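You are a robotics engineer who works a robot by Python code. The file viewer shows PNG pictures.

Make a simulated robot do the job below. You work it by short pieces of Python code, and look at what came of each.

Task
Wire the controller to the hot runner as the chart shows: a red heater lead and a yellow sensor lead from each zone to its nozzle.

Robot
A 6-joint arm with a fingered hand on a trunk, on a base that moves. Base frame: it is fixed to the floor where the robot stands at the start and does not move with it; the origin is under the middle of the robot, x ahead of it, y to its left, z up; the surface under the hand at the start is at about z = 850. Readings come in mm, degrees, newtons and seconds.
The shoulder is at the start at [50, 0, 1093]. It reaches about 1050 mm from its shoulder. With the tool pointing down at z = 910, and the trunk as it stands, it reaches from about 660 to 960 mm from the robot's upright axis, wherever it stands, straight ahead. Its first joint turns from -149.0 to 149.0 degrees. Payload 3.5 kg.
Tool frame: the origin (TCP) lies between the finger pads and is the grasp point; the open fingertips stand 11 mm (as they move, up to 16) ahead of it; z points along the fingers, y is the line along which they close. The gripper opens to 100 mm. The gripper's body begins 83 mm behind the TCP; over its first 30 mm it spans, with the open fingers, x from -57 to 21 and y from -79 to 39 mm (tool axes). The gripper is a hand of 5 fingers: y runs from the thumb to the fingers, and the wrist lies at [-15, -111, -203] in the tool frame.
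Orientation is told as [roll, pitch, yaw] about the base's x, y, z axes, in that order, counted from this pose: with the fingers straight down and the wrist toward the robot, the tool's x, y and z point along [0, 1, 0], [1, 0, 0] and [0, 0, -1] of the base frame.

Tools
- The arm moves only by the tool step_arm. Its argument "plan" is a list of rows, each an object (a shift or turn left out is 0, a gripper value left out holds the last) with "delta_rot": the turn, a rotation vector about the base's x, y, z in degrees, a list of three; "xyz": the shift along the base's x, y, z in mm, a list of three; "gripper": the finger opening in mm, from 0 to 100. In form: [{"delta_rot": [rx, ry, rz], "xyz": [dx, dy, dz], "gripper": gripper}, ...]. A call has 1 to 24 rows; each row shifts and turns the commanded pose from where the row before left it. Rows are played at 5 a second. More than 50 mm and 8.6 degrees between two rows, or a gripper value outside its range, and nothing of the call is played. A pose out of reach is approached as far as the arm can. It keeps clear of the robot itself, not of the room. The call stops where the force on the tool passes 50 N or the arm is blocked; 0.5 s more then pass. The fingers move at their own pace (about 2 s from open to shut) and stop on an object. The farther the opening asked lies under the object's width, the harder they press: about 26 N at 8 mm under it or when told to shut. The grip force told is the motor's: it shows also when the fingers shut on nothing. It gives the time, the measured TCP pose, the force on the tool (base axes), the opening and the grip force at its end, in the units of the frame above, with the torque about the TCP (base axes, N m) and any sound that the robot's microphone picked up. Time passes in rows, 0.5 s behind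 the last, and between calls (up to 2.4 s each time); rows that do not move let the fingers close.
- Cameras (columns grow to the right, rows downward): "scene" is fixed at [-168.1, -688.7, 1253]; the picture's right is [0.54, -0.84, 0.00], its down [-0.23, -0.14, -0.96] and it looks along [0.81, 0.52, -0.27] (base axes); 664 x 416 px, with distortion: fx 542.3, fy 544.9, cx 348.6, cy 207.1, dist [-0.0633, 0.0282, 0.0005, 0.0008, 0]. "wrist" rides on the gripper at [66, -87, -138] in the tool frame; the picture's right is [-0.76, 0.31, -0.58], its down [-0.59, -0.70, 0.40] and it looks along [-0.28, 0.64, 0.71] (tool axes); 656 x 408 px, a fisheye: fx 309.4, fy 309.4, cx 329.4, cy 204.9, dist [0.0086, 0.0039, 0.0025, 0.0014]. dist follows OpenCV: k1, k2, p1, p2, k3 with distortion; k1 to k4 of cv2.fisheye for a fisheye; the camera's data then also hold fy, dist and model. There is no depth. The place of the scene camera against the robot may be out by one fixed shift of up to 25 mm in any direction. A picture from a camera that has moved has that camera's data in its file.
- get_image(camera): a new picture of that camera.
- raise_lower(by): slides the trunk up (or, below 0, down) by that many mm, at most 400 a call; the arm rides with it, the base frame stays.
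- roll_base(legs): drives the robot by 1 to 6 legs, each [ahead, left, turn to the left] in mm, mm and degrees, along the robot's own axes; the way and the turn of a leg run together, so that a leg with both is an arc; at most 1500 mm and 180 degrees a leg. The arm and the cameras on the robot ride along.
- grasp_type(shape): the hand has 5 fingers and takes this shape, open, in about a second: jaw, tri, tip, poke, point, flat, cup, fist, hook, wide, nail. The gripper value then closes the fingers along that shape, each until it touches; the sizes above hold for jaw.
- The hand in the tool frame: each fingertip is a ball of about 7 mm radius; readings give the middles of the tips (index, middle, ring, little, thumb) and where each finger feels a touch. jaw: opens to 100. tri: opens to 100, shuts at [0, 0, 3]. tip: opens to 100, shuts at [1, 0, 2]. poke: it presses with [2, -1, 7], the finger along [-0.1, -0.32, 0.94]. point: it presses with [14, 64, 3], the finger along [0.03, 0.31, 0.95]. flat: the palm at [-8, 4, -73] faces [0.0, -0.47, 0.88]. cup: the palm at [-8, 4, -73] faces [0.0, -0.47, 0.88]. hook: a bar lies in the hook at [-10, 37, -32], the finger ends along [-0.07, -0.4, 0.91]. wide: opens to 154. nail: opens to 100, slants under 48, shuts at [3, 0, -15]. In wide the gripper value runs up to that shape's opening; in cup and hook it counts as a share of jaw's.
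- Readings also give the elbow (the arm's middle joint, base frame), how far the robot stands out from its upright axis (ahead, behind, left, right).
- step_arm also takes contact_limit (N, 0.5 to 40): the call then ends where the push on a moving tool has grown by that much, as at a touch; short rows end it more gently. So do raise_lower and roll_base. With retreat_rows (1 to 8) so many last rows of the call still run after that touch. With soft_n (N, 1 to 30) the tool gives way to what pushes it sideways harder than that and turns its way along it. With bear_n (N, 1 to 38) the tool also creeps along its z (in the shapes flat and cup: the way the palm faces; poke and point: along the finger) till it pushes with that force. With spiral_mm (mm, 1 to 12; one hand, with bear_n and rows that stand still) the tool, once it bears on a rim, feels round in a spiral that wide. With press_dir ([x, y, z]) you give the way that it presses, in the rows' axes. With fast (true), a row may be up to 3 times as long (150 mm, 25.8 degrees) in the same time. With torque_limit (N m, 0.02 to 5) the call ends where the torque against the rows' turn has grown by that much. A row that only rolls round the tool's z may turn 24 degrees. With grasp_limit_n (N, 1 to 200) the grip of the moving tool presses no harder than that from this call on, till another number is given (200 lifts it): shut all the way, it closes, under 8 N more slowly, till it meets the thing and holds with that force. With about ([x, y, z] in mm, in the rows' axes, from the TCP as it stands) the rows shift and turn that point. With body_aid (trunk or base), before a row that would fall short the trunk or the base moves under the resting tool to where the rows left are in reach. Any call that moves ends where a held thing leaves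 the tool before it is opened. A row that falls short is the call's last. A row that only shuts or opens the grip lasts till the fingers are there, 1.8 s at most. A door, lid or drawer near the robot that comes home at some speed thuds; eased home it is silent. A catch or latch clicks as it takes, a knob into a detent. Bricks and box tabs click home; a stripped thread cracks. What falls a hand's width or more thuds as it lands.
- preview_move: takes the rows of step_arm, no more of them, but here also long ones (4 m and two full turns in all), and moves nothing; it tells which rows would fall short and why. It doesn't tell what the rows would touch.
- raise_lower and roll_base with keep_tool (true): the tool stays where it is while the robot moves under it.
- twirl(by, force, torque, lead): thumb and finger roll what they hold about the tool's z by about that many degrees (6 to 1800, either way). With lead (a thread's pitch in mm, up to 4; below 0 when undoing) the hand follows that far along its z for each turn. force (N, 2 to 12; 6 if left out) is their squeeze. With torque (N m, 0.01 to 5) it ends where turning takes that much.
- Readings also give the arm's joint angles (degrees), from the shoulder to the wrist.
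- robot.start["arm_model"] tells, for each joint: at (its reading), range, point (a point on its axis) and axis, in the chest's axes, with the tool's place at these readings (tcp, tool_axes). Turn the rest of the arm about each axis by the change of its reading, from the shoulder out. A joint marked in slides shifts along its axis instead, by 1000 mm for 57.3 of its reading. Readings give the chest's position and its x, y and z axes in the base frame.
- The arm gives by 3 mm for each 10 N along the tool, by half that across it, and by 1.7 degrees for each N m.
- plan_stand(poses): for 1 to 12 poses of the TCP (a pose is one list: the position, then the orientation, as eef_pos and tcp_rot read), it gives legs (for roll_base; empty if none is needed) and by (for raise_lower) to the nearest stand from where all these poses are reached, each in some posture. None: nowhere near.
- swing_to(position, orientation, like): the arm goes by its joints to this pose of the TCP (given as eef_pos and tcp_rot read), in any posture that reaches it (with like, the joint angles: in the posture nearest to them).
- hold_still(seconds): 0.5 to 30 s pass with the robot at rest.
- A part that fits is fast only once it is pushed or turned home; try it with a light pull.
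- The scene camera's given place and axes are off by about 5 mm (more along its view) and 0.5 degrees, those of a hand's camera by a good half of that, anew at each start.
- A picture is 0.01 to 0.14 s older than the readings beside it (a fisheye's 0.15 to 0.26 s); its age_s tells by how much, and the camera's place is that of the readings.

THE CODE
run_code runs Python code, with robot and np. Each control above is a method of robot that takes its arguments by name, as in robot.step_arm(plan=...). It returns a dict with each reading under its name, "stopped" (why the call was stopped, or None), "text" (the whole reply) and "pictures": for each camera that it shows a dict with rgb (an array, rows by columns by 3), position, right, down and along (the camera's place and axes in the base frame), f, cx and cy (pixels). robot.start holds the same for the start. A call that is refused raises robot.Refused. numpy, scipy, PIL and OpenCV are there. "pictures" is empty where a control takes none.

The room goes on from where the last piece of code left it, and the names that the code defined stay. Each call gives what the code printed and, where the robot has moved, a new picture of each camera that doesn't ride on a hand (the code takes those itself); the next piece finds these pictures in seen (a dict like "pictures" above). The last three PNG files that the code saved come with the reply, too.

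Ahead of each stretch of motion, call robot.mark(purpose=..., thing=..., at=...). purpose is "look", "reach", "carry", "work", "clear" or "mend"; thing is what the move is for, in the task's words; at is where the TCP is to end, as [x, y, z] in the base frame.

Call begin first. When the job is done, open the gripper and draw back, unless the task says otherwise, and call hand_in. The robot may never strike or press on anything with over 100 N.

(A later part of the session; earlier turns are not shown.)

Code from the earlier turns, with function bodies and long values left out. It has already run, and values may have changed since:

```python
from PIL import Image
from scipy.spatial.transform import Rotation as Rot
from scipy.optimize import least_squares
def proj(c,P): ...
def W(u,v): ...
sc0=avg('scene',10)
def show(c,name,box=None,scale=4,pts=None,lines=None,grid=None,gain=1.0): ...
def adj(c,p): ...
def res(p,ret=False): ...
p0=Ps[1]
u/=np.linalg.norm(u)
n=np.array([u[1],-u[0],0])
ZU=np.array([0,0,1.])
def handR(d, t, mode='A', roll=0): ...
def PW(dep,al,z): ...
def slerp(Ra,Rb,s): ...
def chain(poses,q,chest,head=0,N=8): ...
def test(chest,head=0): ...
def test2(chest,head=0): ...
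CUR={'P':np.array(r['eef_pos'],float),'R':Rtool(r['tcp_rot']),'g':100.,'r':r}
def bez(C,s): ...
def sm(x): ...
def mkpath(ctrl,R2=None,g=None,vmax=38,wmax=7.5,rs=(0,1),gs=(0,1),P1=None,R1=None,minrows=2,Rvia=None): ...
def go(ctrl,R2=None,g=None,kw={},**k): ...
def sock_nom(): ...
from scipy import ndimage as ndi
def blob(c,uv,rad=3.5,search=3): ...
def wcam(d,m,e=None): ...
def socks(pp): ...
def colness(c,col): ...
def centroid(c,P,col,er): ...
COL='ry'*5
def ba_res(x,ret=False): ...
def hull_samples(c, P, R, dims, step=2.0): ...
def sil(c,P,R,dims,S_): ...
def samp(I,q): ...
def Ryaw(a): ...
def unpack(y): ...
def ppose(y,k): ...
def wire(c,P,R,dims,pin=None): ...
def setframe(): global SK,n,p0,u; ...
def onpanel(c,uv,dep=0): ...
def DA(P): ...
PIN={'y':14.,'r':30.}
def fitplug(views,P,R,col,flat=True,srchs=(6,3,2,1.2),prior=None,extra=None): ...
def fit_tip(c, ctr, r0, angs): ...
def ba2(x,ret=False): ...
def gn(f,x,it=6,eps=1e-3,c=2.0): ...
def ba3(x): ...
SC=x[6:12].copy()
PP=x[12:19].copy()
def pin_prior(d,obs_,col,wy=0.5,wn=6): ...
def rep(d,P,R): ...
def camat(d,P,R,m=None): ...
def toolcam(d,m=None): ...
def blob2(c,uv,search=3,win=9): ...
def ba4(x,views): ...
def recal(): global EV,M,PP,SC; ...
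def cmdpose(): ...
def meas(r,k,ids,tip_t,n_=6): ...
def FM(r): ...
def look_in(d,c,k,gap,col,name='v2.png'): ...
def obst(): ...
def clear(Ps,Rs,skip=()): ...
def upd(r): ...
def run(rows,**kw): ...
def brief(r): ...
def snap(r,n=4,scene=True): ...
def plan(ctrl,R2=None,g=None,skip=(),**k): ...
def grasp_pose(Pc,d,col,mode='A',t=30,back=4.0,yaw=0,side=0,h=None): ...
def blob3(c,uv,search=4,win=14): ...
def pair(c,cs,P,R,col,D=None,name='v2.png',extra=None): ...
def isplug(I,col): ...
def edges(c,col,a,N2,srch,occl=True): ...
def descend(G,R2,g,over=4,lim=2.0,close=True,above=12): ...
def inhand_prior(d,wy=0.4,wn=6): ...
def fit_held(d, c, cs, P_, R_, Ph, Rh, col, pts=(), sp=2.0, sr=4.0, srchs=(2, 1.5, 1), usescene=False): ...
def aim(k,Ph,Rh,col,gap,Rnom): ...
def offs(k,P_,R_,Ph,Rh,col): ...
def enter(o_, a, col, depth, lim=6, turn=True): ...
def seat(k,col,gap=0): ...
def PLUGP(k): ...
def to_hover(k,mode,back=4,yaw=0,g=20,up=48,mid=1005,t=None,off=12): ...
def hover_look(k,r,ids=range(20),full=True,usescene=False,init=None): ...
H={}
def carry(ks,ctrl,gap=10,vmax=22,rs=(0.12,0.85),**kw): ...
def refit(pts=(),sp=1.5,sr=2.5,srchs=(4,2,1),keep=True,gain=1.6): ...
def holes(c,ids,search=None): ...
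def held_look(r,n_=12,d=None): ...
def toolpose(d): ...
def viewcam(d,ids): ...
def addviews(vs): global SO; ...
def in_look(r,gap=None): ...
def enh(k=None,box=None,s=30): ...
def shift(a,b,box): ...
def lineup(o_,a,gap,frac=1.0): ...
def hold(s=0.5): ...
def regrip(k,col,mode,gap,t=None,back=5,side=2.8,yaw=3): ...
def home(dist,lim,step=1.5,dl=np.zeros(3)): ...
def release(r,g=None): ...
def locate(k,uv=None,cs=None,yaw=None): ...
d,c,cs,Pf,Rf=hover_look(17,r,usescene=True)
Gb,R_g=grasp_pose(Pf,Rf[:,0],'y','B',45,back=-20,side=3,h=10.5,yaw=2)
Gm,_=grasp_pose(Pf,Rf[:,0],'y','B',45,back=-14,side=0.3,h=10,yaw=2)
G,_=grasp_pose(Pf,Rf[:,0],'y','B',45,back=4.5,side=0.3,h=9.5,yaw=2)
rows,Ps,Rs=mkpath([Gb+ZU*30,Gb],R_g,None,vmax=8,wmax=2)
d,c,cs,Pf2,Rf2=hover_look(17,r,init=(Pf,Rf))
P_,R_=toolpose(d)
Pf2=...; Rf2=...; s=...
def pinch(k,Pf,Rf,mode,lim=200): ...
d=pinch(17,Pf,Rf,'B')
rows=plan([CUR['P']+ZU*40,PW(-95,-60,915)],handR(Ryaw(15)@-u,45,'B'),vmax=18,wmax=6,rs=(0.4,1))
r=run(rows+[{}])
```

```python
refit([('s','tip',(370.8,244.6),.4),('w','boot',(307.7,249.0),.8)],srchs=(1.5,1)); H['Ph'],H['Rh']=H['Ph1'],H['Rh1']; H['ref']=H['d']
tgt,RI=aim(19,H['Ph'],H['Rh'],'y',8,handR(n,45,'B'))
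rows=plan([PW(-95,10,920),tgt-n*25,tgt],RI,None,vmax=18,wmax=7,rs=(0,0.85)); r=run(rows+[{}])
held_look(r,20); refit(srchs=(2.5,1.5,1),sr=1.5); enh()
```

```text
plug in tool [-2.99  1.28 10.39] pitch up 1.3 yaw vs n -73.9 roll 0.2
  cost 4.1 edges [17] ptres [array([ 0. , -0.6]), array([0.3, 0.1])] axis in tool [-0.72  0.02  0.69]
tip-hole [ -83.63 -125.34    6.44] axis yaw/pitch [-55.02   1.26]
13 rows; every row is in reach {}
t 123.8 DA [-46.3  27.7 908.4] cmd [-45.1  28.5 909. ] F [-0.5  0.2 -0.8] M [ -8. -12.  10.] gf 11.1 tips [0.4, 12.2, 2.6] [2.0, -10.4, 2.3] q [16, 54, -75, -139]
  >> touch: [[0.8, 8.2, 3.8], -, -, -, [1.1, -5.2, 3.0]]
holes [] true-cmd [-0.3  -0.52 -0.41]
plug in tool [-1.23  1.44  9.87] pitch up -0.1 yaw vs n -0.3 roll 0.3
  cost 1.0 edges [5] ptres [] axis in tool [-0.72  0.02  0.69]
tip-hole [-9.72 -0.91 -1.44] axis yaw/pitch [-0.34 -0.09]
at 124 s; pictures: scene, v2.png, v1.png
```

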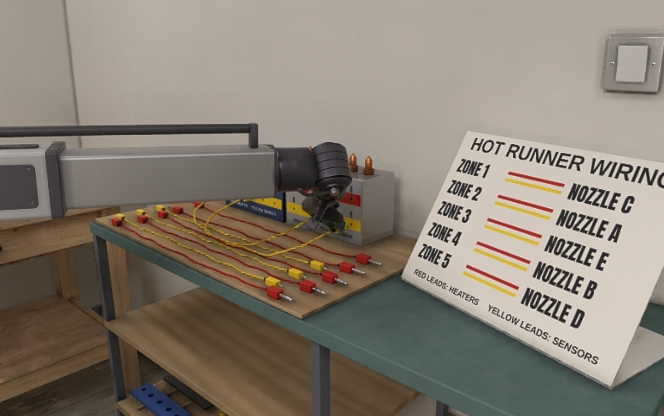

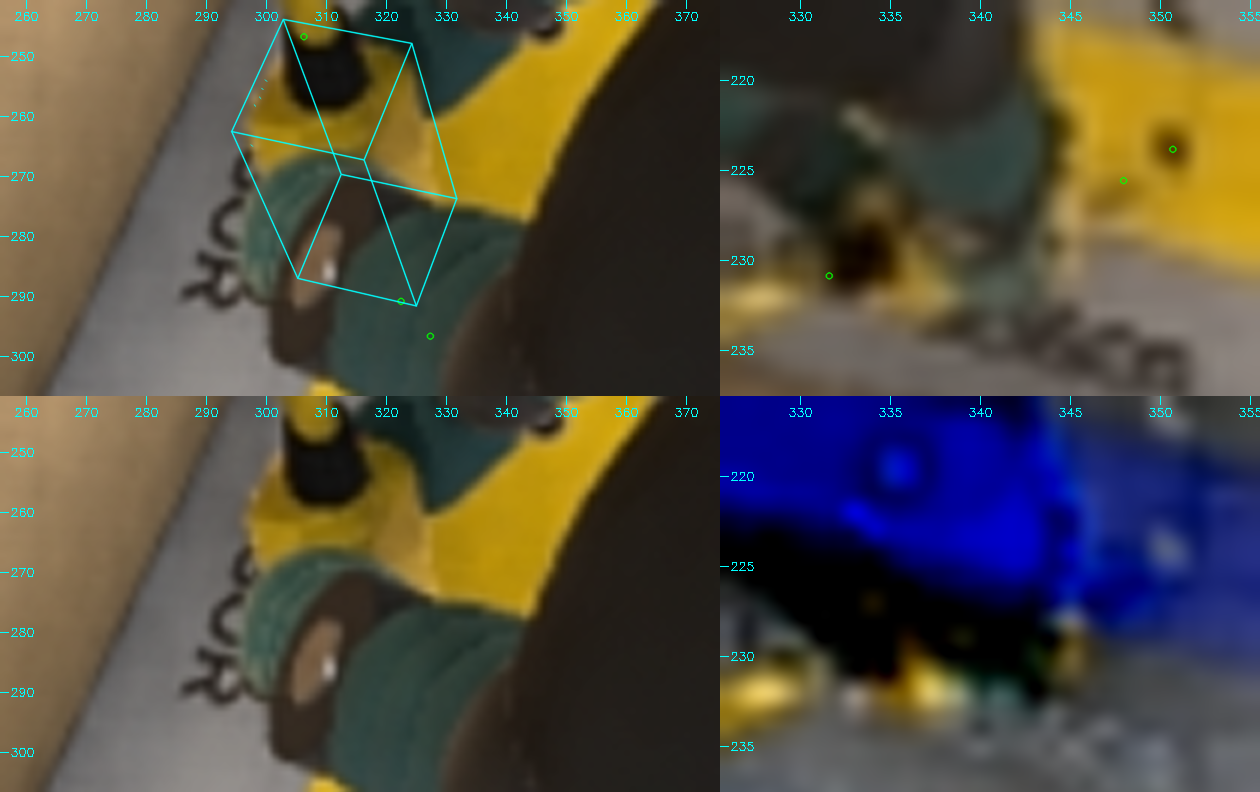

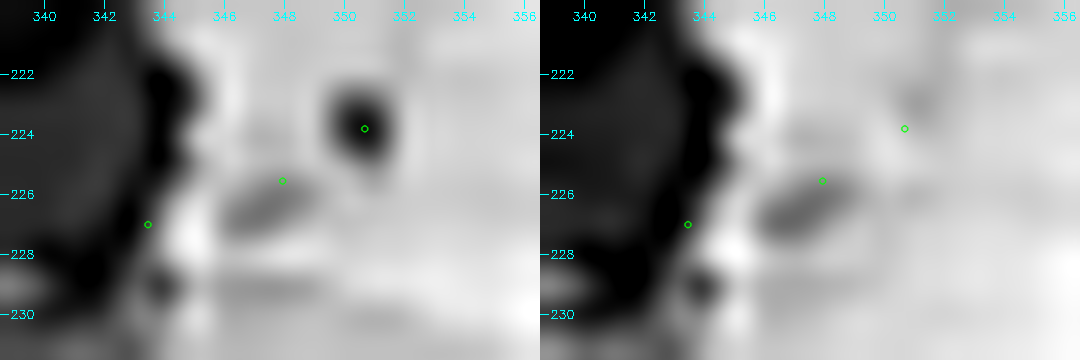

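```python
a=show(H['ref']['w'],None,(292,236,338,282),13,grid=5,gain=1.6); b=show(H['d']['w'],None,(292,236,338,282),13,grid=5,gain=1.6)
Image.fromarray(np.hstack([a,b])).save('v1.png'); show(H['c'],'v3.png',(200,100,480,408),2.5,pts=proj(H['c'],SK))
```

```text
at 124 s; pictures: v1.png, v3.png
```

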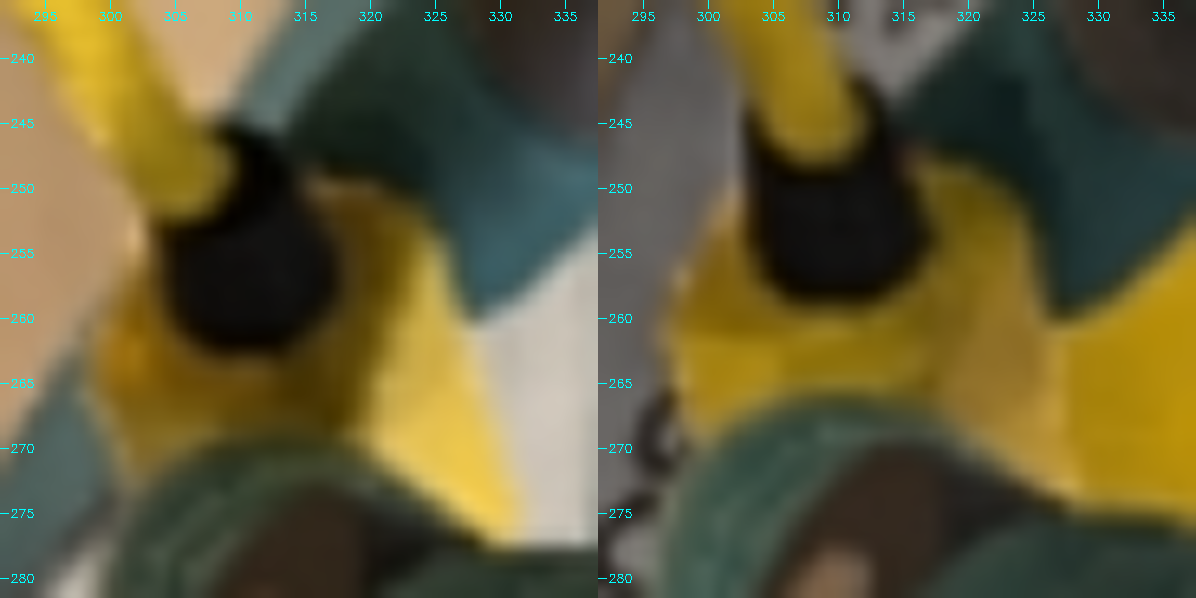

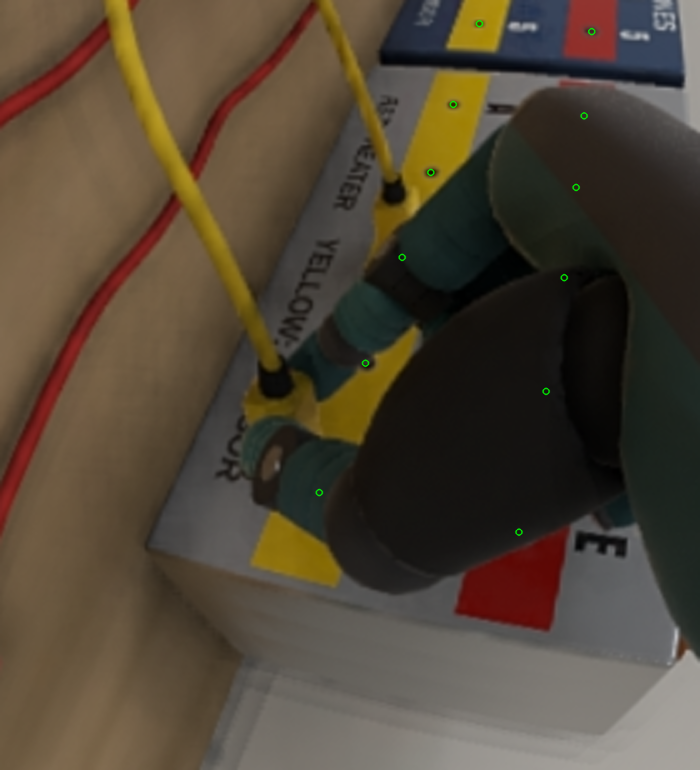

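```python
def held_look(r,n_=12,d=None):
    ks=H['k']; d=d or snap(r,n=n_)
    ids=[j for j in range(20) if abs(DA(SK[j])[1]-DA(SK[ks])[1])<(120 if H['mode']=='A' else 260)]
    c,P_,R_,hs=viewcam(d,ids); cs=adj(d['s'],SC); print('holes',[(k,(b-proj(c,SK[k])[0]).round(1).tolist()) for k,b in hs],'true-cmd',DA(P_)-DA(CUR['P']))
    H.update(d=d,c=c,cs=cs,P=P_,R=R_,hs=hs); return d
held_look(None,d=H['d'])
Rw=Rot.from_rotvec(np.radians(-3.5*ZU+1.5*u)).as_matrix(); H['Rh']=H['R'].T@Rw@H['R']@H['Rh']
refit([('s','tip',(349.0,225.5),.35),('w','boot',(307.7,244.5),.7),('w',-14,(310,253.5),.8)],srchs=(1.5,1),sr=2)
```

```text
holes [(4, [-0.1, -0.1]), (14, [-0.0, 0.1]), (15, [0.2, 0.1])] true-cmd [-0.35 -0.56 -0.41]
plug in tool [-1.24  0.89  9.61] pitch up 0.0 yaw vs n -5.3 roll 0.8
  cost 4.6 edges [6] ptres [array([-0.1,  0.3]), array([-0.4,  0.1]), array([-0.2,  0.5])] axis in tool [-0.72 -0.07  0.69]
tip-hole [-10.08  -3.93  -1.2 ] axis yaw/pitch [-5.31  0.  ]
at 124 s; pictures: v2.png
```

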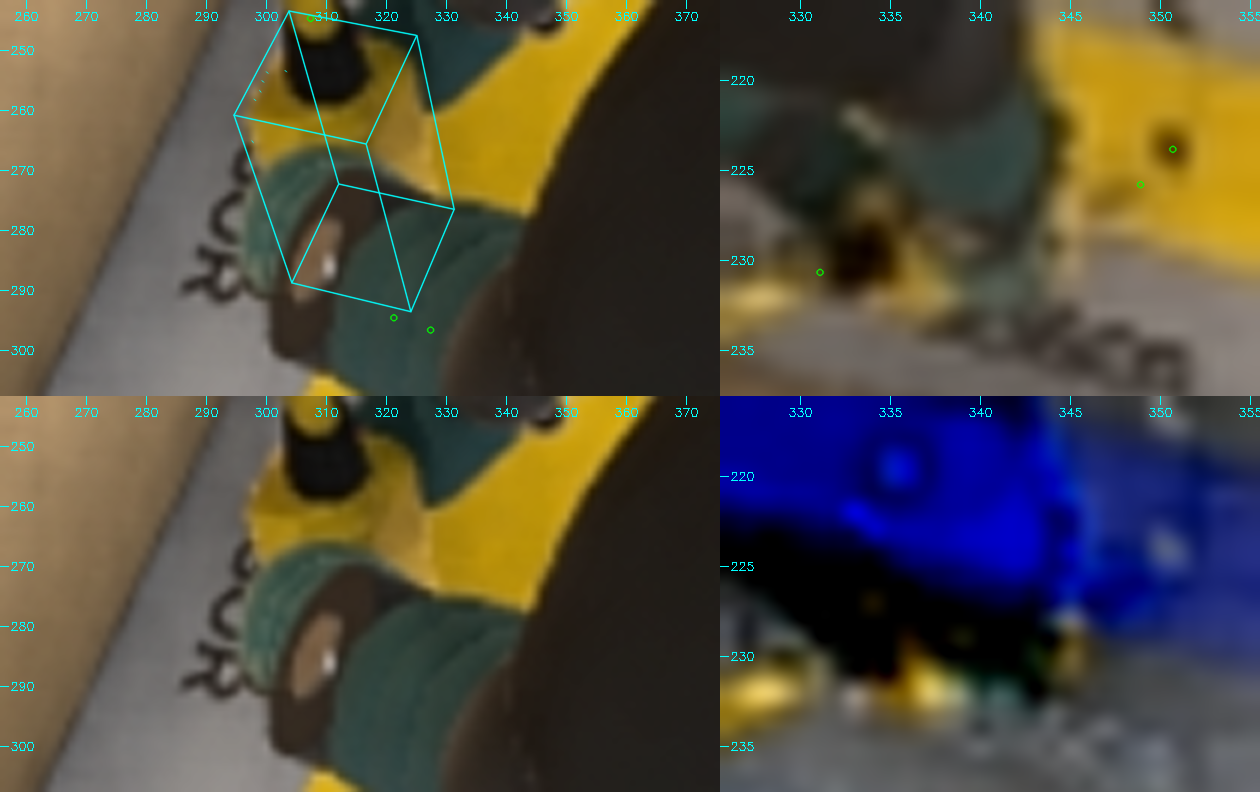

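```python
def enter(o_=None,a=None,depth=9,lim=3.0,frac=0.9,slow=4):
    o_=H['o'] if o_ is None else np.array(o_,float); a=H['a'] if a is None else a; col=H['col']
    robot.mark(purpose='work',thing=('yellow sensor' if col=='y' else 'red heater')+' plug into '+NAME[H['k']%10],at=(CUR['P']+n*(-o_[0]+PIN[col])).tolist())
    rows=lineup(o_,a,3.5,frac)+[{'xyz':(n*1.25).tolist()}]*2+[{'xyz':(n*1.0).tolist()}]*slow
    rest=depth+1-slow; k=int(np.ceil(rest/(1.5 if col=='y' else 3))); rows+=[{'xyz':(n*rest/k).tolist()}]*k
    P0=CUR['P'].copy(); r=run(rows,contact_limit=lim); return r
NAME=['zone 1','zone 2','zone 3','zone 4','zone 5','nozzle A','nozzle B','nozzle C','nozzle D','nozzle E']
r=enter([-10,-3.7,-1.3]); r=hold(); in_look(r)
```

```text
t 126.4 DA [-32.   29.  909.8] cmd [-31.9  29.6 910.8] F [-1.2 -1.6  0.1] M [-31.   5. -40.] gf 21.9 tips [2.6, 10.8, 3.4] [-0.1, -10.2, 1.9] q [18, 54, -78, -142]
  >> touch: [[2.1, 7.1, 1.1], -, -, -, [0.0, -6.3, 2.8]]
  >> stopped in row 10: the force on the tool changed by as much as was asked; the commanded pose now lies on the r
t 126.9 DA [-32.2  29.5 909.9] cmd [-32.3  29.4 910.7] F [-1.3 -0.9  0.2] M [ 54. -21. -10.] gf 11.4 tips [0.1, 12.2, 3.4] [0.0, -10.4, 2.4] q [18, 54, -78, -142]
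  >> touch: [[0.7, 8.3, 3.7], -, -, -, [0.3, -4.6, 2.8]]
holes 0 gap by hand 11.0 body off axis [0.23 0.44]
at 127 s; pictures: scene, v2.png
```

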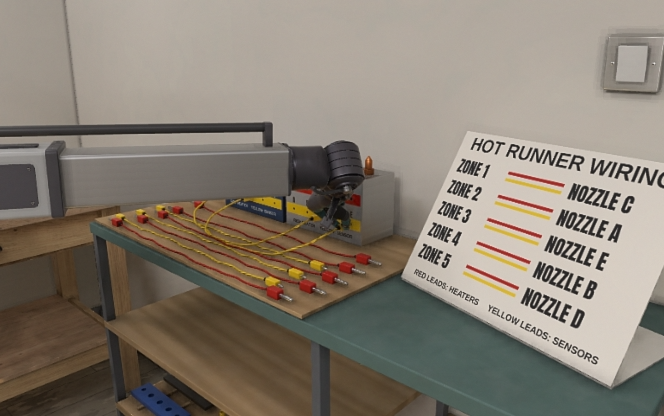

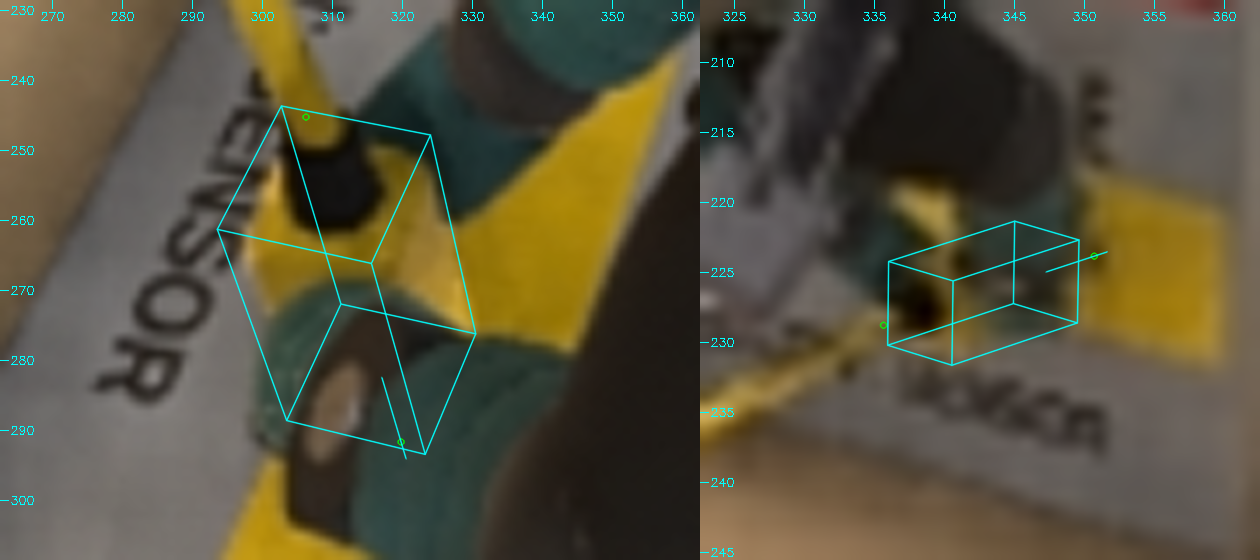

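```python
rows=[{'xyz':(-u*.8-ZU*.8).tolist()}]+[{'xyz':(n*1.2).tolist()}]*5
r=run(rows,contact_limit=4.5); r=hold(); in_look(r)
```

```text
t 128.4 DA [-27.9  28.2 909.4] cmd [-25.9  28.4 910.2] F [-4.7 -0.9  0. ] M [ -7.  39. -60.] gf 26.4 tips [2.6, 11.2, 3.4] [0.3, -9.3, 2.7] q [18, 54, -78, -142]
  >> touch: [[2.4, 6.8, 2.3], -, -, -, [-0.5, -5.3, 2.7]]
t 128.9 DA [-27.9  28.2 909.4] cmd [-25.9  28.4 910.2] F [-5.3 -1.   0. ] M [ 59.  10. -80.] gf 25.9 tips [2.6, 11.2, 3.4] [0.3, -9.3, 2.7] q [18, 54, -78, -142]
  >> touch: [[1.9, 7.9, 1.5], -, -, -, [0.5, -5.2, 3.7]]
holes 0 gap by hand 7.6 body off axis [-0.82 -0.93]
at 129 s; pictures: scene, v2.png
```

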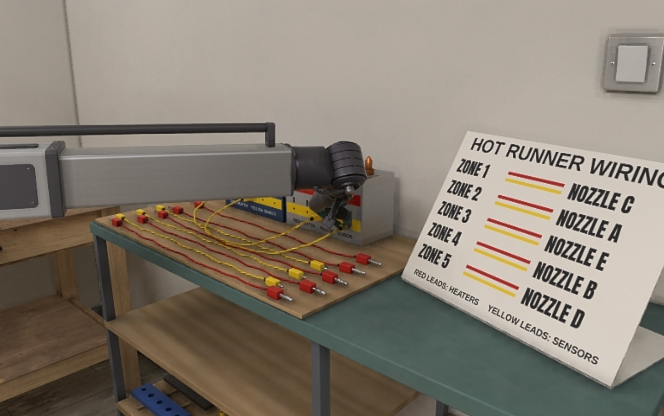

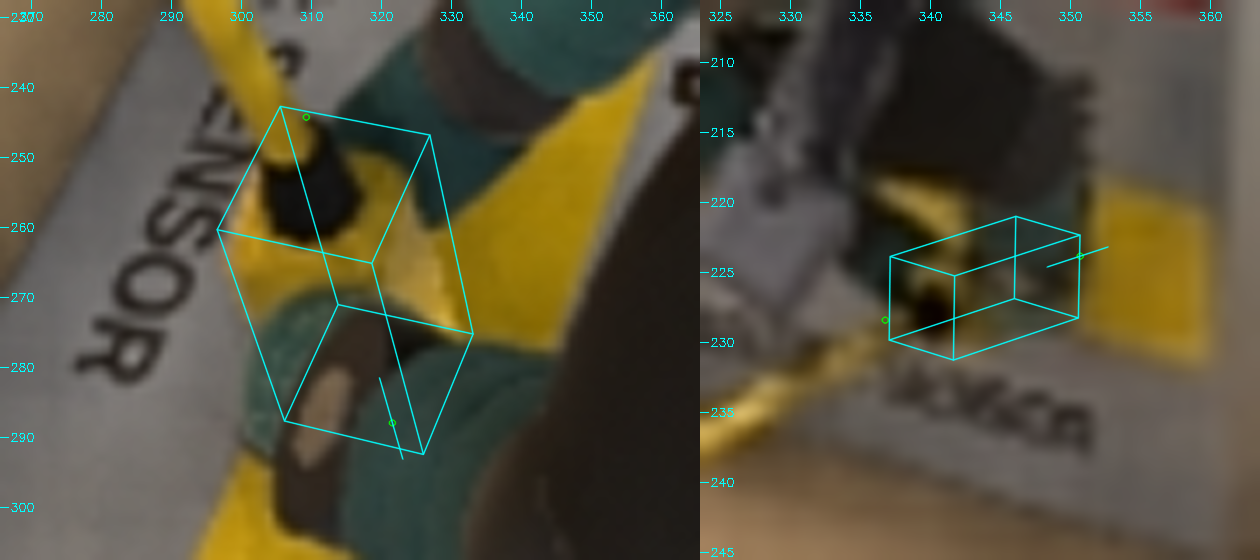

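```python
r=home(13,17,dl=ZU*1.3+u*1.0)
if 'snap' in r['text']: r=release(r); in_look(r,0)
else: r=hold(); in_look(r)
```

```text
t 131.1 DA [-19.1  29.5 911.2] cmd [-13.   29.9 911.1] F [-17.5  -1.9   0. ] M [-18.  48.   0.] gf 26.2 tips [2.9, 10.5, 2.0] [2.9, -9.9, 1.5] q [18, 54, -78, -141]
  >> touch: [[1.6, 7.4, 1.9], -, -, -, [3.4, -5.8, 2.4]]
  >> heard: snap
t 133.1 DA [-22.7  30.  910.3] cmd [-23.1  28.1 910.9] F [-0.2  0.5  0.4] M [ 8. 12. 30.] gf 0.1 tips [1.2, 19.9, 3.3] [1.0, -20.3, 3.4] q [18, 54, -78, -142]
holes 0 gap by hand 1.7 body off axis [0.   0.52]
at 133 s; pictures: scene, v2.png
```

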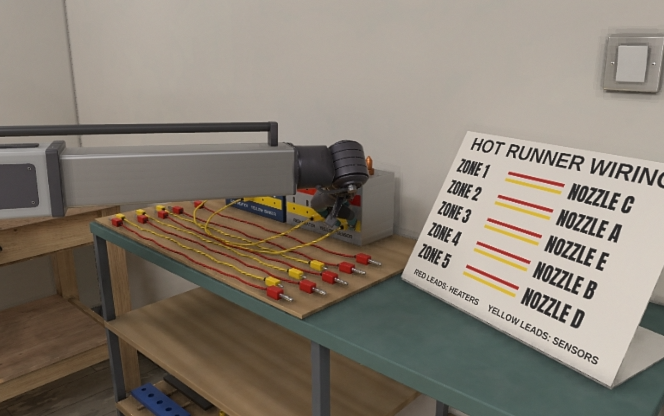

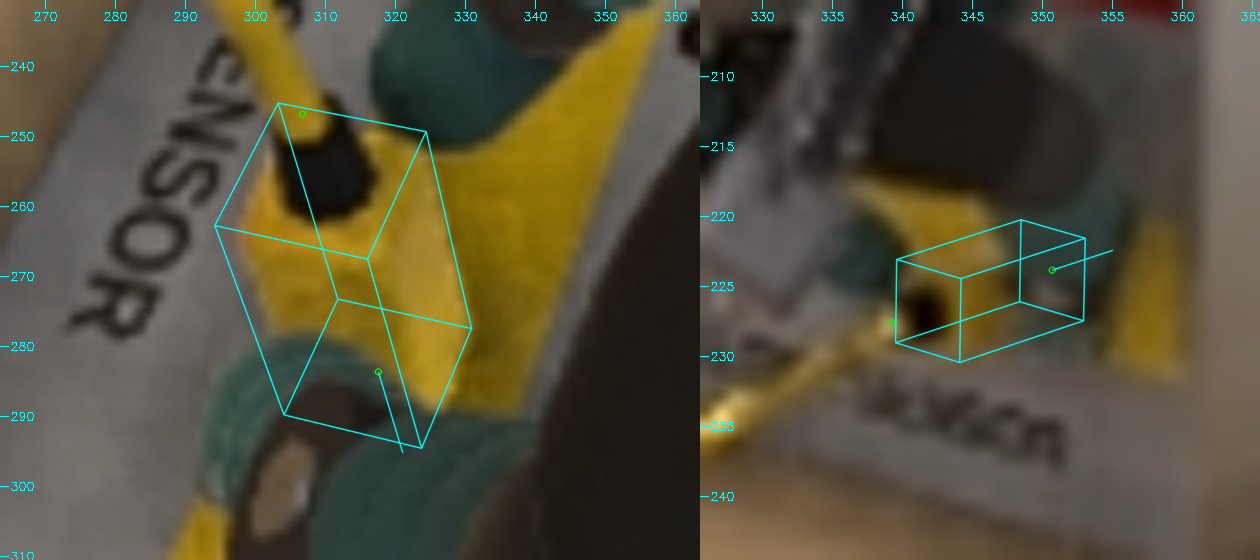

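```python
rows,G=to_hover(5,'A',back=5,g=21,up=55,off=6)
robot.mark(purpose='reach',thing='third yellow sensor lead, left plug',at=G.tolist())
r=run(rows+[{}]); d,c,cs,Pf,Rf=hover_look(5,r)
```

```text
19 rows; every row is in reach {'p19': (5.3, 0, 1)} hover [-154.81  559.9   926.57]
t 138.0 DA [-154.   560.7  927.1] cmd [-154.3  560.   926.9] F [-0.4  0.1  0.1] M [-13.  18. -10.] gf 0.0 tips [0.3, 17.0, 2.7] [0.2, -17.7, 3.3] q [8, 17, -47, 20]
plug [-147.97  565.92  865.35] moved [ 0.76 -0.74  3.48] cost 0.1 12
at 139 s; pictures: scene, v1.png
```

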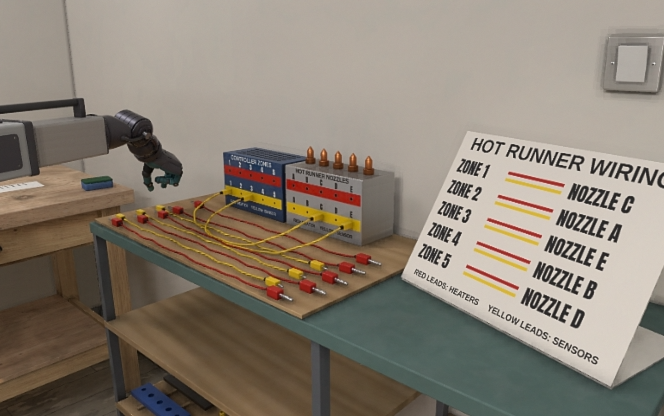

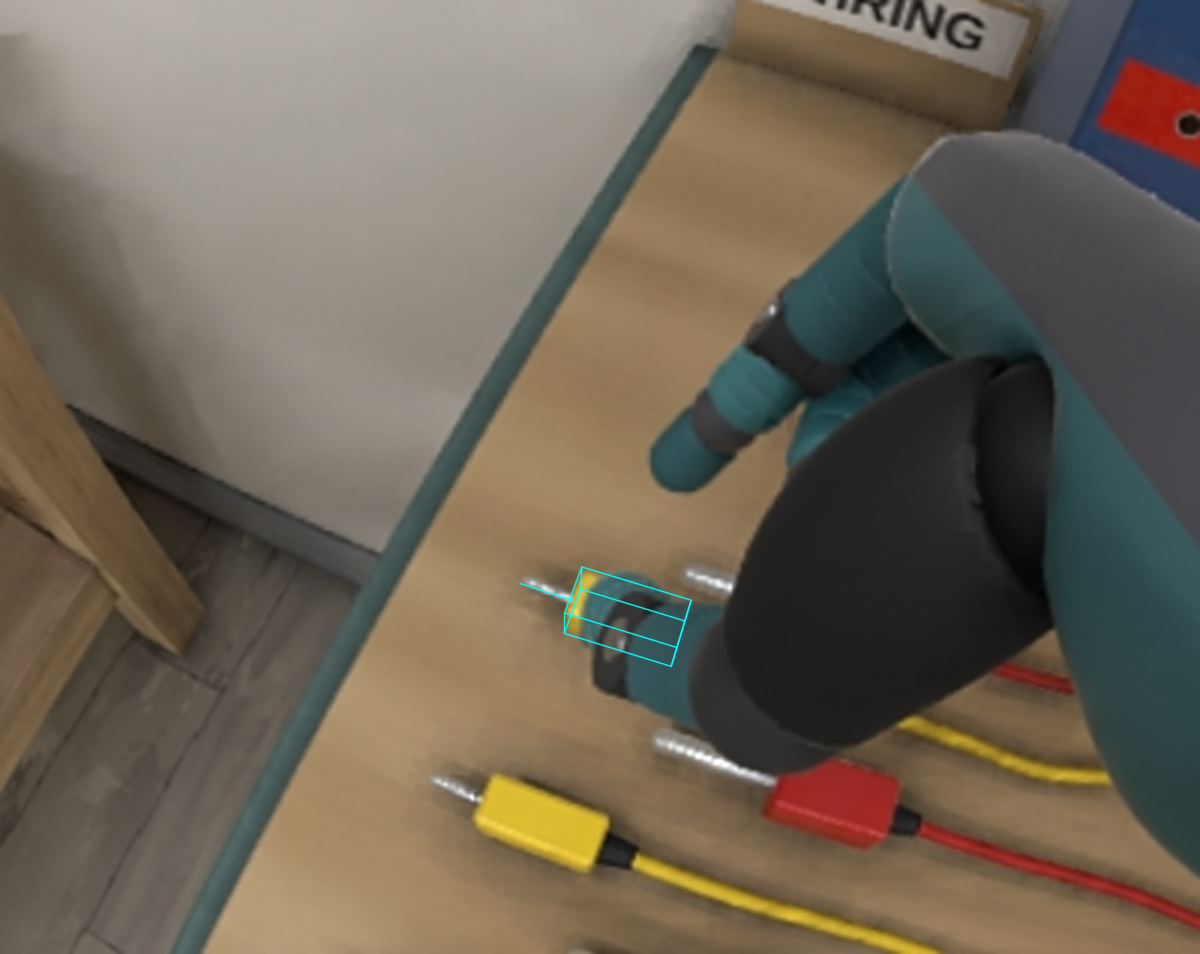

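```python
Pf,Rf=PLUGP(5)
G,R_g=grasp_pose(Pf,Rf[:,0],'y','A',30,back=5,side=1.5,h=9.5)
r=descend(G,R_g,None,close=False)
d=pinch(5,Pf,Rf,'A')
rows,tgt=carry(11,[PW(-170,500,965),PW(-135,425,955)],gap=8)
robot.mark(purpose='carry',thing='third yellow sensor lead, left plug to zone 2',at=tgt.tolist())
r=run(rows+[{}]); held_look(r,20); refit(); enh()
```

```text
{'mat': (14.3, 8, 10)}
t 144.9 DA [-150.8  559.7  872.3] cmd [-150.2  559.8  870.8] F [-0.1  0.3  0.4] M [13. 43. 20.] gf 0.0 tips [0.3, 17.0, 2.7] [1.2, -18.2, 2.5] q [9, 19, -42, 17]
  >> touch: [-, -, -, -, [-4.9, -19.2, 10.9]]
  >> stopped in row 12: the force on the tool changed by as much as was asked; the commanded pose now lies on the r
vs G [ 0.16 -0.15 -0.25]
t 146.6 DA [-150.8  559.6  872.1] cmd [-150.3  559.9  871.3] F [-0.6 -0.2  1.9] M [-36.  34.  10.] gf 16.8 tips [1.2, 15.0, 3.3] [1.4, -7.5, 2.0] q [9, 19, -42, 17]
  >> touch: [[1.0, 10.7, 2.8], -, -, -, [1.0, -2.0, 2.0]]
plug in tool [2.26 4.02 9.25] pitch up 29.6 yaw vs n 9.9 roll -0.5
  cost 2.1 edges [31] ptres [] axis in tool [0.87 0.   0.49]
18 rows; every row is in reach {'p10': (8.2, 18, 1), 'p12': (18.9, 18, 0), 'mat': (14.5, 0, 10)}
t 150.7 DA [-41.7 418.7 911.2] cmd [-42.  418.6 909.9] F [0.9 0.9 1.2] M [-63.  10. -60.] gf 11.8 tips [1.6, 15.0, 2.7] [0.7, -7.5, 2.6] q [16, -45, -80, 125]
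  >> touch: [[2.6, 9.5, 3.1], -, -, -, [1.0, -2.9, 3.1]]
holes [(0, [-0.4, -0.1]), (1, [-0.2, 0.1]), (2, [0.1, 0.3]), (3, [0.4, 0.2]), (11, [-0.1, -0.1]), (13, [0.5, -0.3])] true-cmd [-1.68 -1.71  0.15]
plug in tool [3.09 3.75 8.47] pitch up 3.2 yaw vs n 2.0 roll -2.4
  cost 4.4 edges [32] ptres [] axis in tool [ 0.89 -0.03  0.45]
tip-hole [-8.86 -0.37  2.09] axis yaw/pitch [1.97 3.2 ]
at 151 s; pictures: scene, v2.png, v1.png
```

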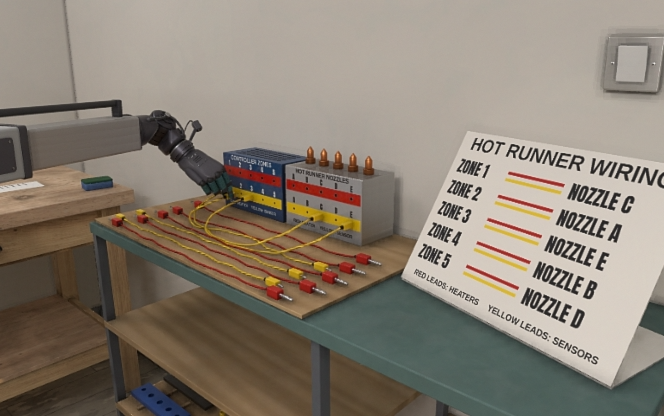

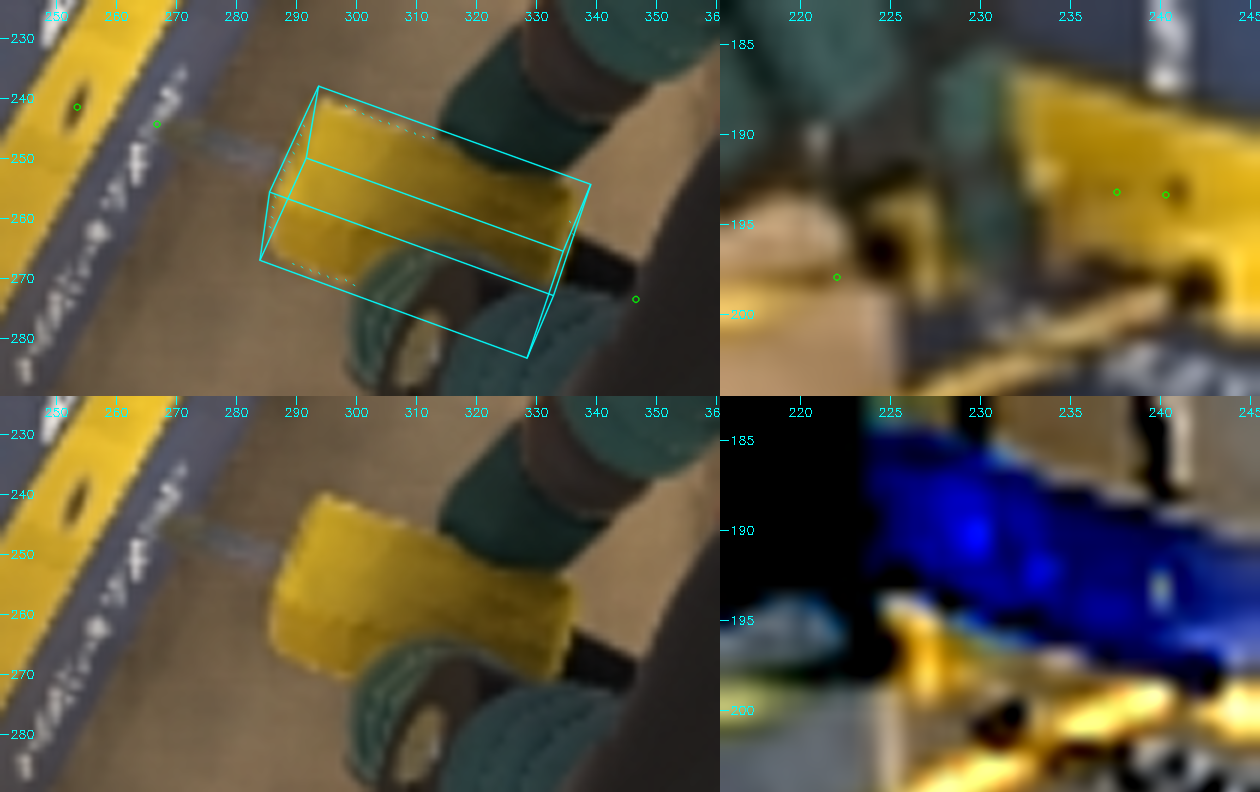

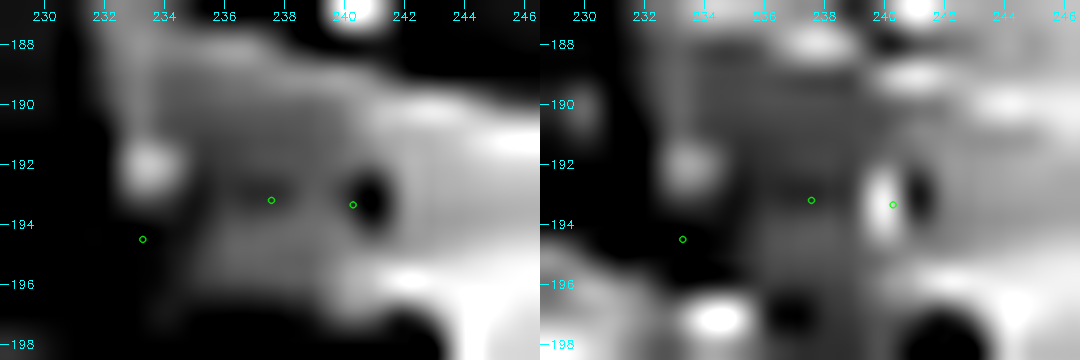

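```python
PP0=PP.copy(); PP0[:2]-=0.4*n[:2]; n0,u0,p00=n.copy(),u.copy(),p0-0.4*n
PATCH=[((303,143,330,166),(55,188,1025)),((346,150,375,175),(55,52,1025)),((330,172,366,192),(0,50,1000)),((288,163,325,180),(0,180,1000)),((250,146,285,165),(40,380,1006)),((224,148,250,166),(10,460,1000)),((290,306,314,322),(-326,-134,857)),((362,180,396,200),(50,0,1000))]
def shift2(a,b,box):
    f=lambda I:(lambda g:g-ndi.gaussian_filter(g,2.5))(np.log(I.mean(2)+8))
    A_=f(a)[box[1]:box[3],box[0]:box[2]]; Bf=ndi.spline_filter(f(b)); yy,xx=np.mgrid[box[1]:box[3],box[0]:box[2]]
    best=None
    for x0_ in(0,1,2):
        s=least_squares(lambda z:(ndi.map_coordinates(Bf,[yy+z[1],xx+z[0]],prefilter=False)-A_).ravel(),[x0_,0],loss='soft_l1',f_scale=.05)
        if best is None or s.cost<best.cost: best=s
    return best.x,1-np.var(best.fun)/np.var(A_)
def repanel(img,verbose=False):
    global PP
    cs=adj(sc0,SC); ob=[]
    for box,da in PATCH:
        z,q=shift2(sc0['rgb'],img,box); X=np.array([p00[0],p00[1],0])+da[0]*n0+da[1]*u0+da[2]*ZU
        if verbose: print(box,z,round(q,2))
        if q>0.85: ob.append((X,z))
    O=np.r_[PP0[:2],0]+215*u0
    def mv(X,z): return O+Ryaw(z[2])@(X-O)+z[0]*n0+z[1]*u0
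    f=lambda z:np.r_[np.concatenate([(proj(cs,mv(X,z))[0]-proj(cs,X)[0]-s_)/.04 for X,s_ in ob]),z/[5,2,.5]]
    s=least_squares(f,np.zeros(3),loss='soft_l1'); z=s.x
    PP=PP0.copy(); PP[:2]=mv(np.r_[PP0[:2],0],z)[:2]; PP[2]+=z[2]; setframe(); print('board moved n,u,yaw',z,len(ob),'patches, cost',round(s.cost,1))
repanel(H['d']['s']['rgb'],True)
held_look(None,d=H['d']); refit([('w','tip',(266.7,244.5),1.0),('s','tip',(238.0,192.9),.5),('s',-16.5,(224.4,196.5),.4)]); 
```

```text
(303, 143, 330, 166) [ 0.2  -0.02] 0.94
(346, 150, 375, 175) [ 0.14 -0.07] 0.94
(330, 172, 366, 192) [ 0.19 -0.01] 0.97
(288, 163, 325, 180) [ 0.13 -0.02] 0.93
(250, 146, 285, 165) [ 0.41 -0.05] 0.83
(224, 148, 250, 166) [ 0.62 -0.1 ] 0.78
(290, 306, 314, 322) [-0.1  -0.16] 0.91
(362, 180, 396, 200) [-0.06 -0.2 ] 0.38
board moved n,u,yaw [ 0.7   0.05 -0.07] 5 patches, cost 2.4
holes [(0, [-0.4, -0.1]), (1, [-0.1, 0.0]), (2, [0.1, 0.3]), (3, [0.2, 0.2]), (11, [-0.1, -0.1]), (13, [0.4, -0.3])] true-cmd [-1.22 -1.55  0.24]
plug in tool [3.16 3.7  8.3 ] pitch up 2.7 yaw vs n 2.1 roll -2.3
  cost 7.0 edges [32] ptres [array([-0.1, -0.1]), array([-0.4,  0.2]), array([-0.6,  0.7])] axis in tool [ 0.89 -0.03  0.46]
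tip-hole [-8.93 -0.2   2.1 ] axis yaw/pitch [2.13 2.68]
at 151 s; pictures: v2.png
```

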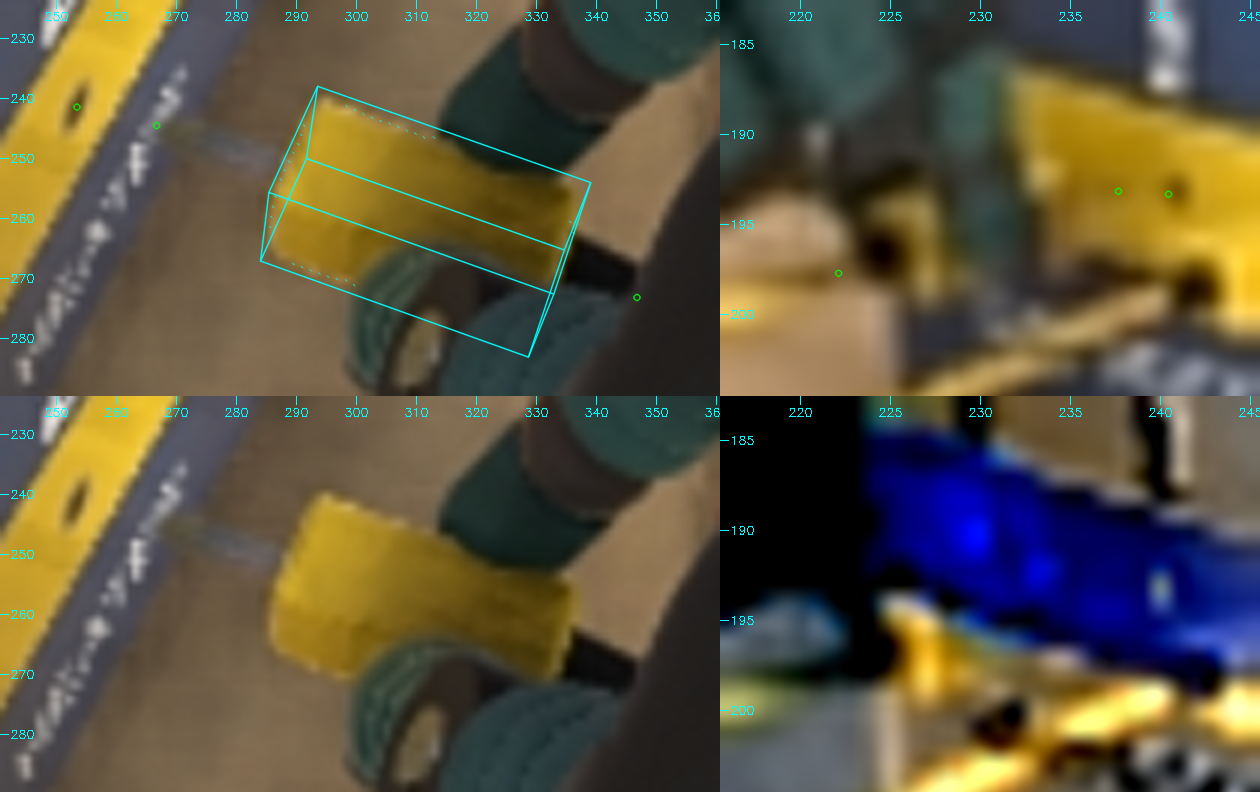

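```python
def repanel(img,verbose=False,qmin=0.75):
    global PP
    cs=adj(sc0,SC); ob=[]
    for box,da in PATCH[:-1]:
        z,q=shift2(sc0['rgb'],img,box); X=np.array([p00[0],p00[1],0])+da[0]*n0+da[1]*u0+da[2]*ZU
        if verbose: print(box,z,round(q,2))
        if q>qmin: ob.append((X,z))
    O=np.r_[PP0[:2],0]+215*u0
    def mv(X,z): return O+Ryaw(z[2])@(X-O)+z[0]*n0+z[1]*u0
    f=lambda z:np.r_[np.concatenate([(proj(cs,mv(X,z))[0]-proj(cs,X)[0]-s_)/.06 for X,s_ in ob]),z/[5,3,.5]]
    s=least_squares(f,np.zeros(3),method='lm'); z=s.x
    PP=PP0.copy(); PP[:2]=mv(np.r_[PP0[:2],0],z)[:2]; PP[2]+=z[2]; setframe(); print('board moved n,u,yaw',z,len(ob),'patches, cost',round(s.cost,1))
repanel(H['d']['s']['rgb'])
held_look(None,d=H['d']); refit([('w','tip',(266.7,244.5),1.0),('s','tip',(238.0,192.9),.5),('s',-16.5,(224.4,196.5),.4)]); print(proj(H['cs'],SK[11]))
```

```text
board moved n,u,yaw [ 0.97  0.03 -0.11] 7 patches, cost 10.6
holes [(0, [-0.4, -0.1]), (1, [-0.1, 0.0]), (2, [0.1, 0.2]), (3, [0.2, 0.2]), (11, [-0.0, -0.1]), (13, [0.4, -0.3])] true-cmd [-0.85 -1.55  0.25]
plug in tool [3.16 3.68 8.24] pitch up 2.6 yaw vs n 2.1 roll -2.3
  cost 6.4 edges [32] ptres [array([-0.1, -0. ]), array([-0.3,  0.2]), array([-0.5,  0.6])] axis in tool [ 0.89 -0.03  0.46]
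tip-hole [-8.96 -0.17  2.11] axis yaw/pitch [2.15 2.56]
[[240.54 193.26]]
at 151 s; pictures: v2.png
```

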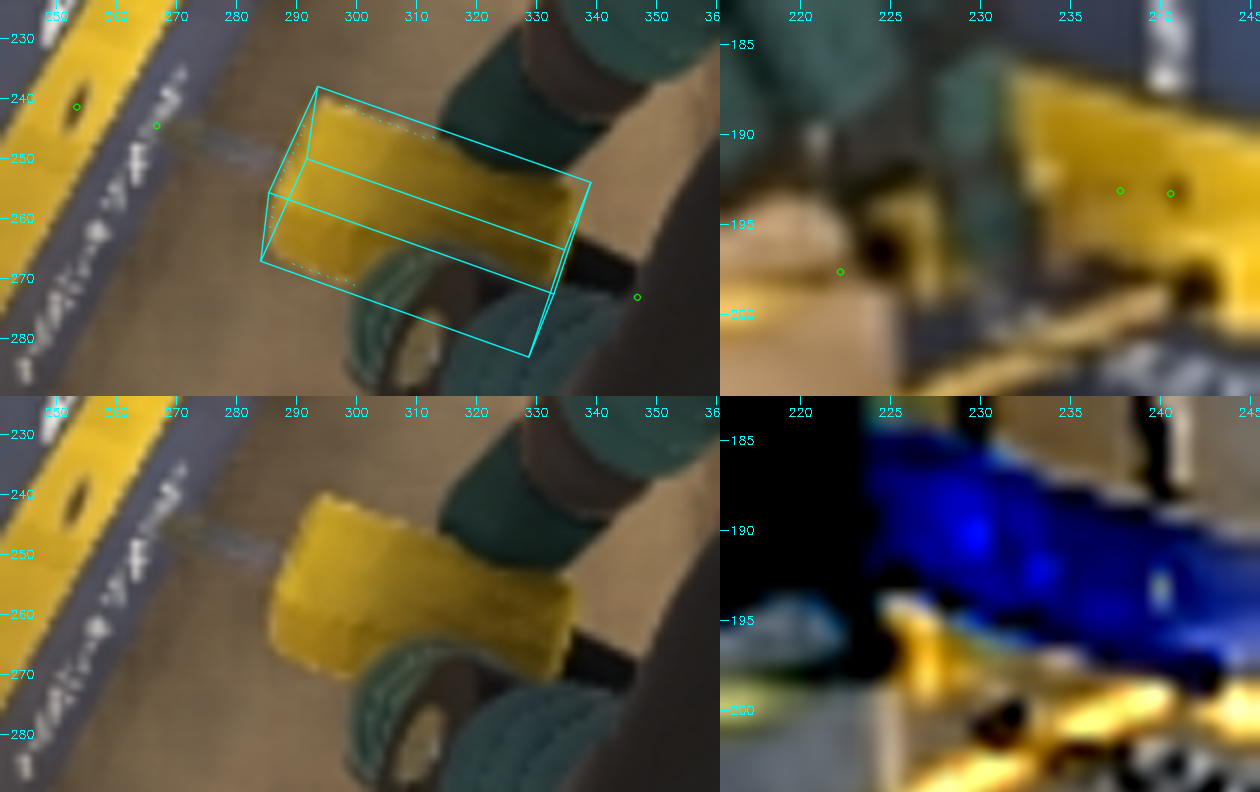

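```python
a=n+u*np.radians(2.1)+ZU*np.radians(1.5); r=enter([-9,-0.3,2.3],a/np.linalg.norm(a),lim=4); r=hold(); in_look(r)
```

```text
t 153.5 DA [-28.  419.3 909.9] cmd [-29.4 419.6 908.3] F [ 0.9 -0.4 -0.5] M [31. -5. 20.] gf 24.8 tips [1.3, 13.5, 2.1] [2.3, -6.9, 2.9] q [17, -45, -82, 125]
  >> touch: [[1.1, 10.3, 2.7], -, -, -, [2.6, -3.3, 3.0]]
  >> stopped in row 12: the force on the tool changed by as much as was asked; the commanded pose now lies on the r
t 154.1 DA [-27.9 419.2 909.8] cmd [-28.8 419.7 908.3] F [ 1.   0.7 -0.1] M [ 3. 41. 20.] gf 11.7 tips [1.3, 13.5, 2.1] [2.0, -8.1, 2.2] q [17, -45, -82, 125]
  >> touch: [[0.6, 10.4, 3.0], -, -, -, [1.9, -2.5, 2.8]]
holes 4 gap by hand 7.4 body off axis [ 0.17 -0.19]
at 154 s; pictures: scene, v2.png
```

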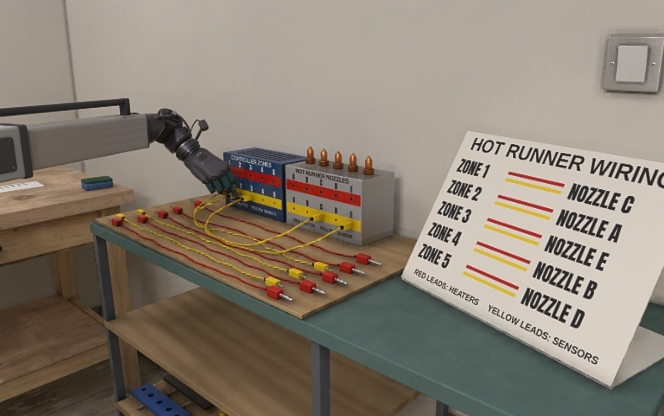

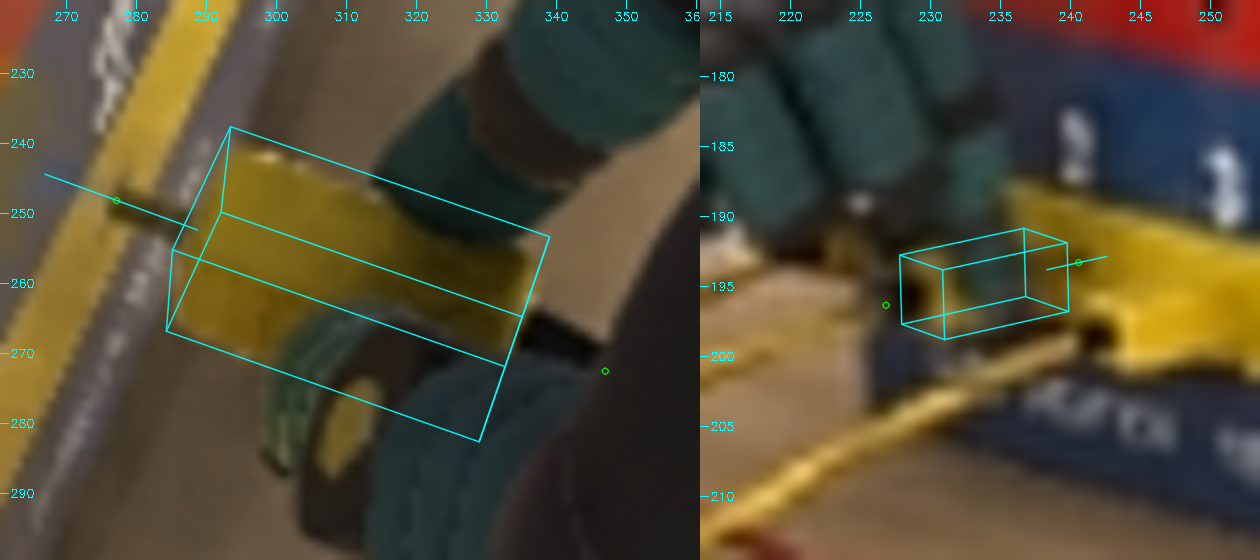

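```python
def home(dist,lim,step=1.5,dl=np.zeros(3),over=3):
    k=int(round(dist/step)); rows=[{'xyz':(n*dist/k+(dl/over if i<over else 0)).tolist()} for i in range(k)]
    return run(rows,contact_limit=lim)
r=home(14.5,19,dl=u*3.6-ZU*0.8,over=4)
if 'snap' in r['text']: r=release(r); in_look(r,0)
else: r=hold(); in_look(r)
```

```text
t 156.3 DA [-19.1 423.  910.7] cmd [-15.2 422.9 908. ] F [-11.3  -5.1   1.7] M [-43.  13. -90.] gf 25.5 tips [1.3, 15.4, 3.5] [0.4, -6.3, 2.3] q [18, -45, -82, 125]
  >> touch: [[1.2, 13.0, 3.0], -, -, -, [0.7, -1.2, 2.3]]
  >> heard: snap
t 158.4 DA [-21.8 418.3 907.1] cmd [-22.2 417.7 907.7] F [ 0.8 -0.6  0.4] M [-30.  -5. -10.] gf 0.1 tips [-0.1, 18.9, 4.0] [-0.3, -19.4, 2.8] q [17, -45, -81, 125]
holes 4 gap by hand 0.7 body off axis [-2.01 -2.85]
at 158 s; pictures: scene, v2.png
```

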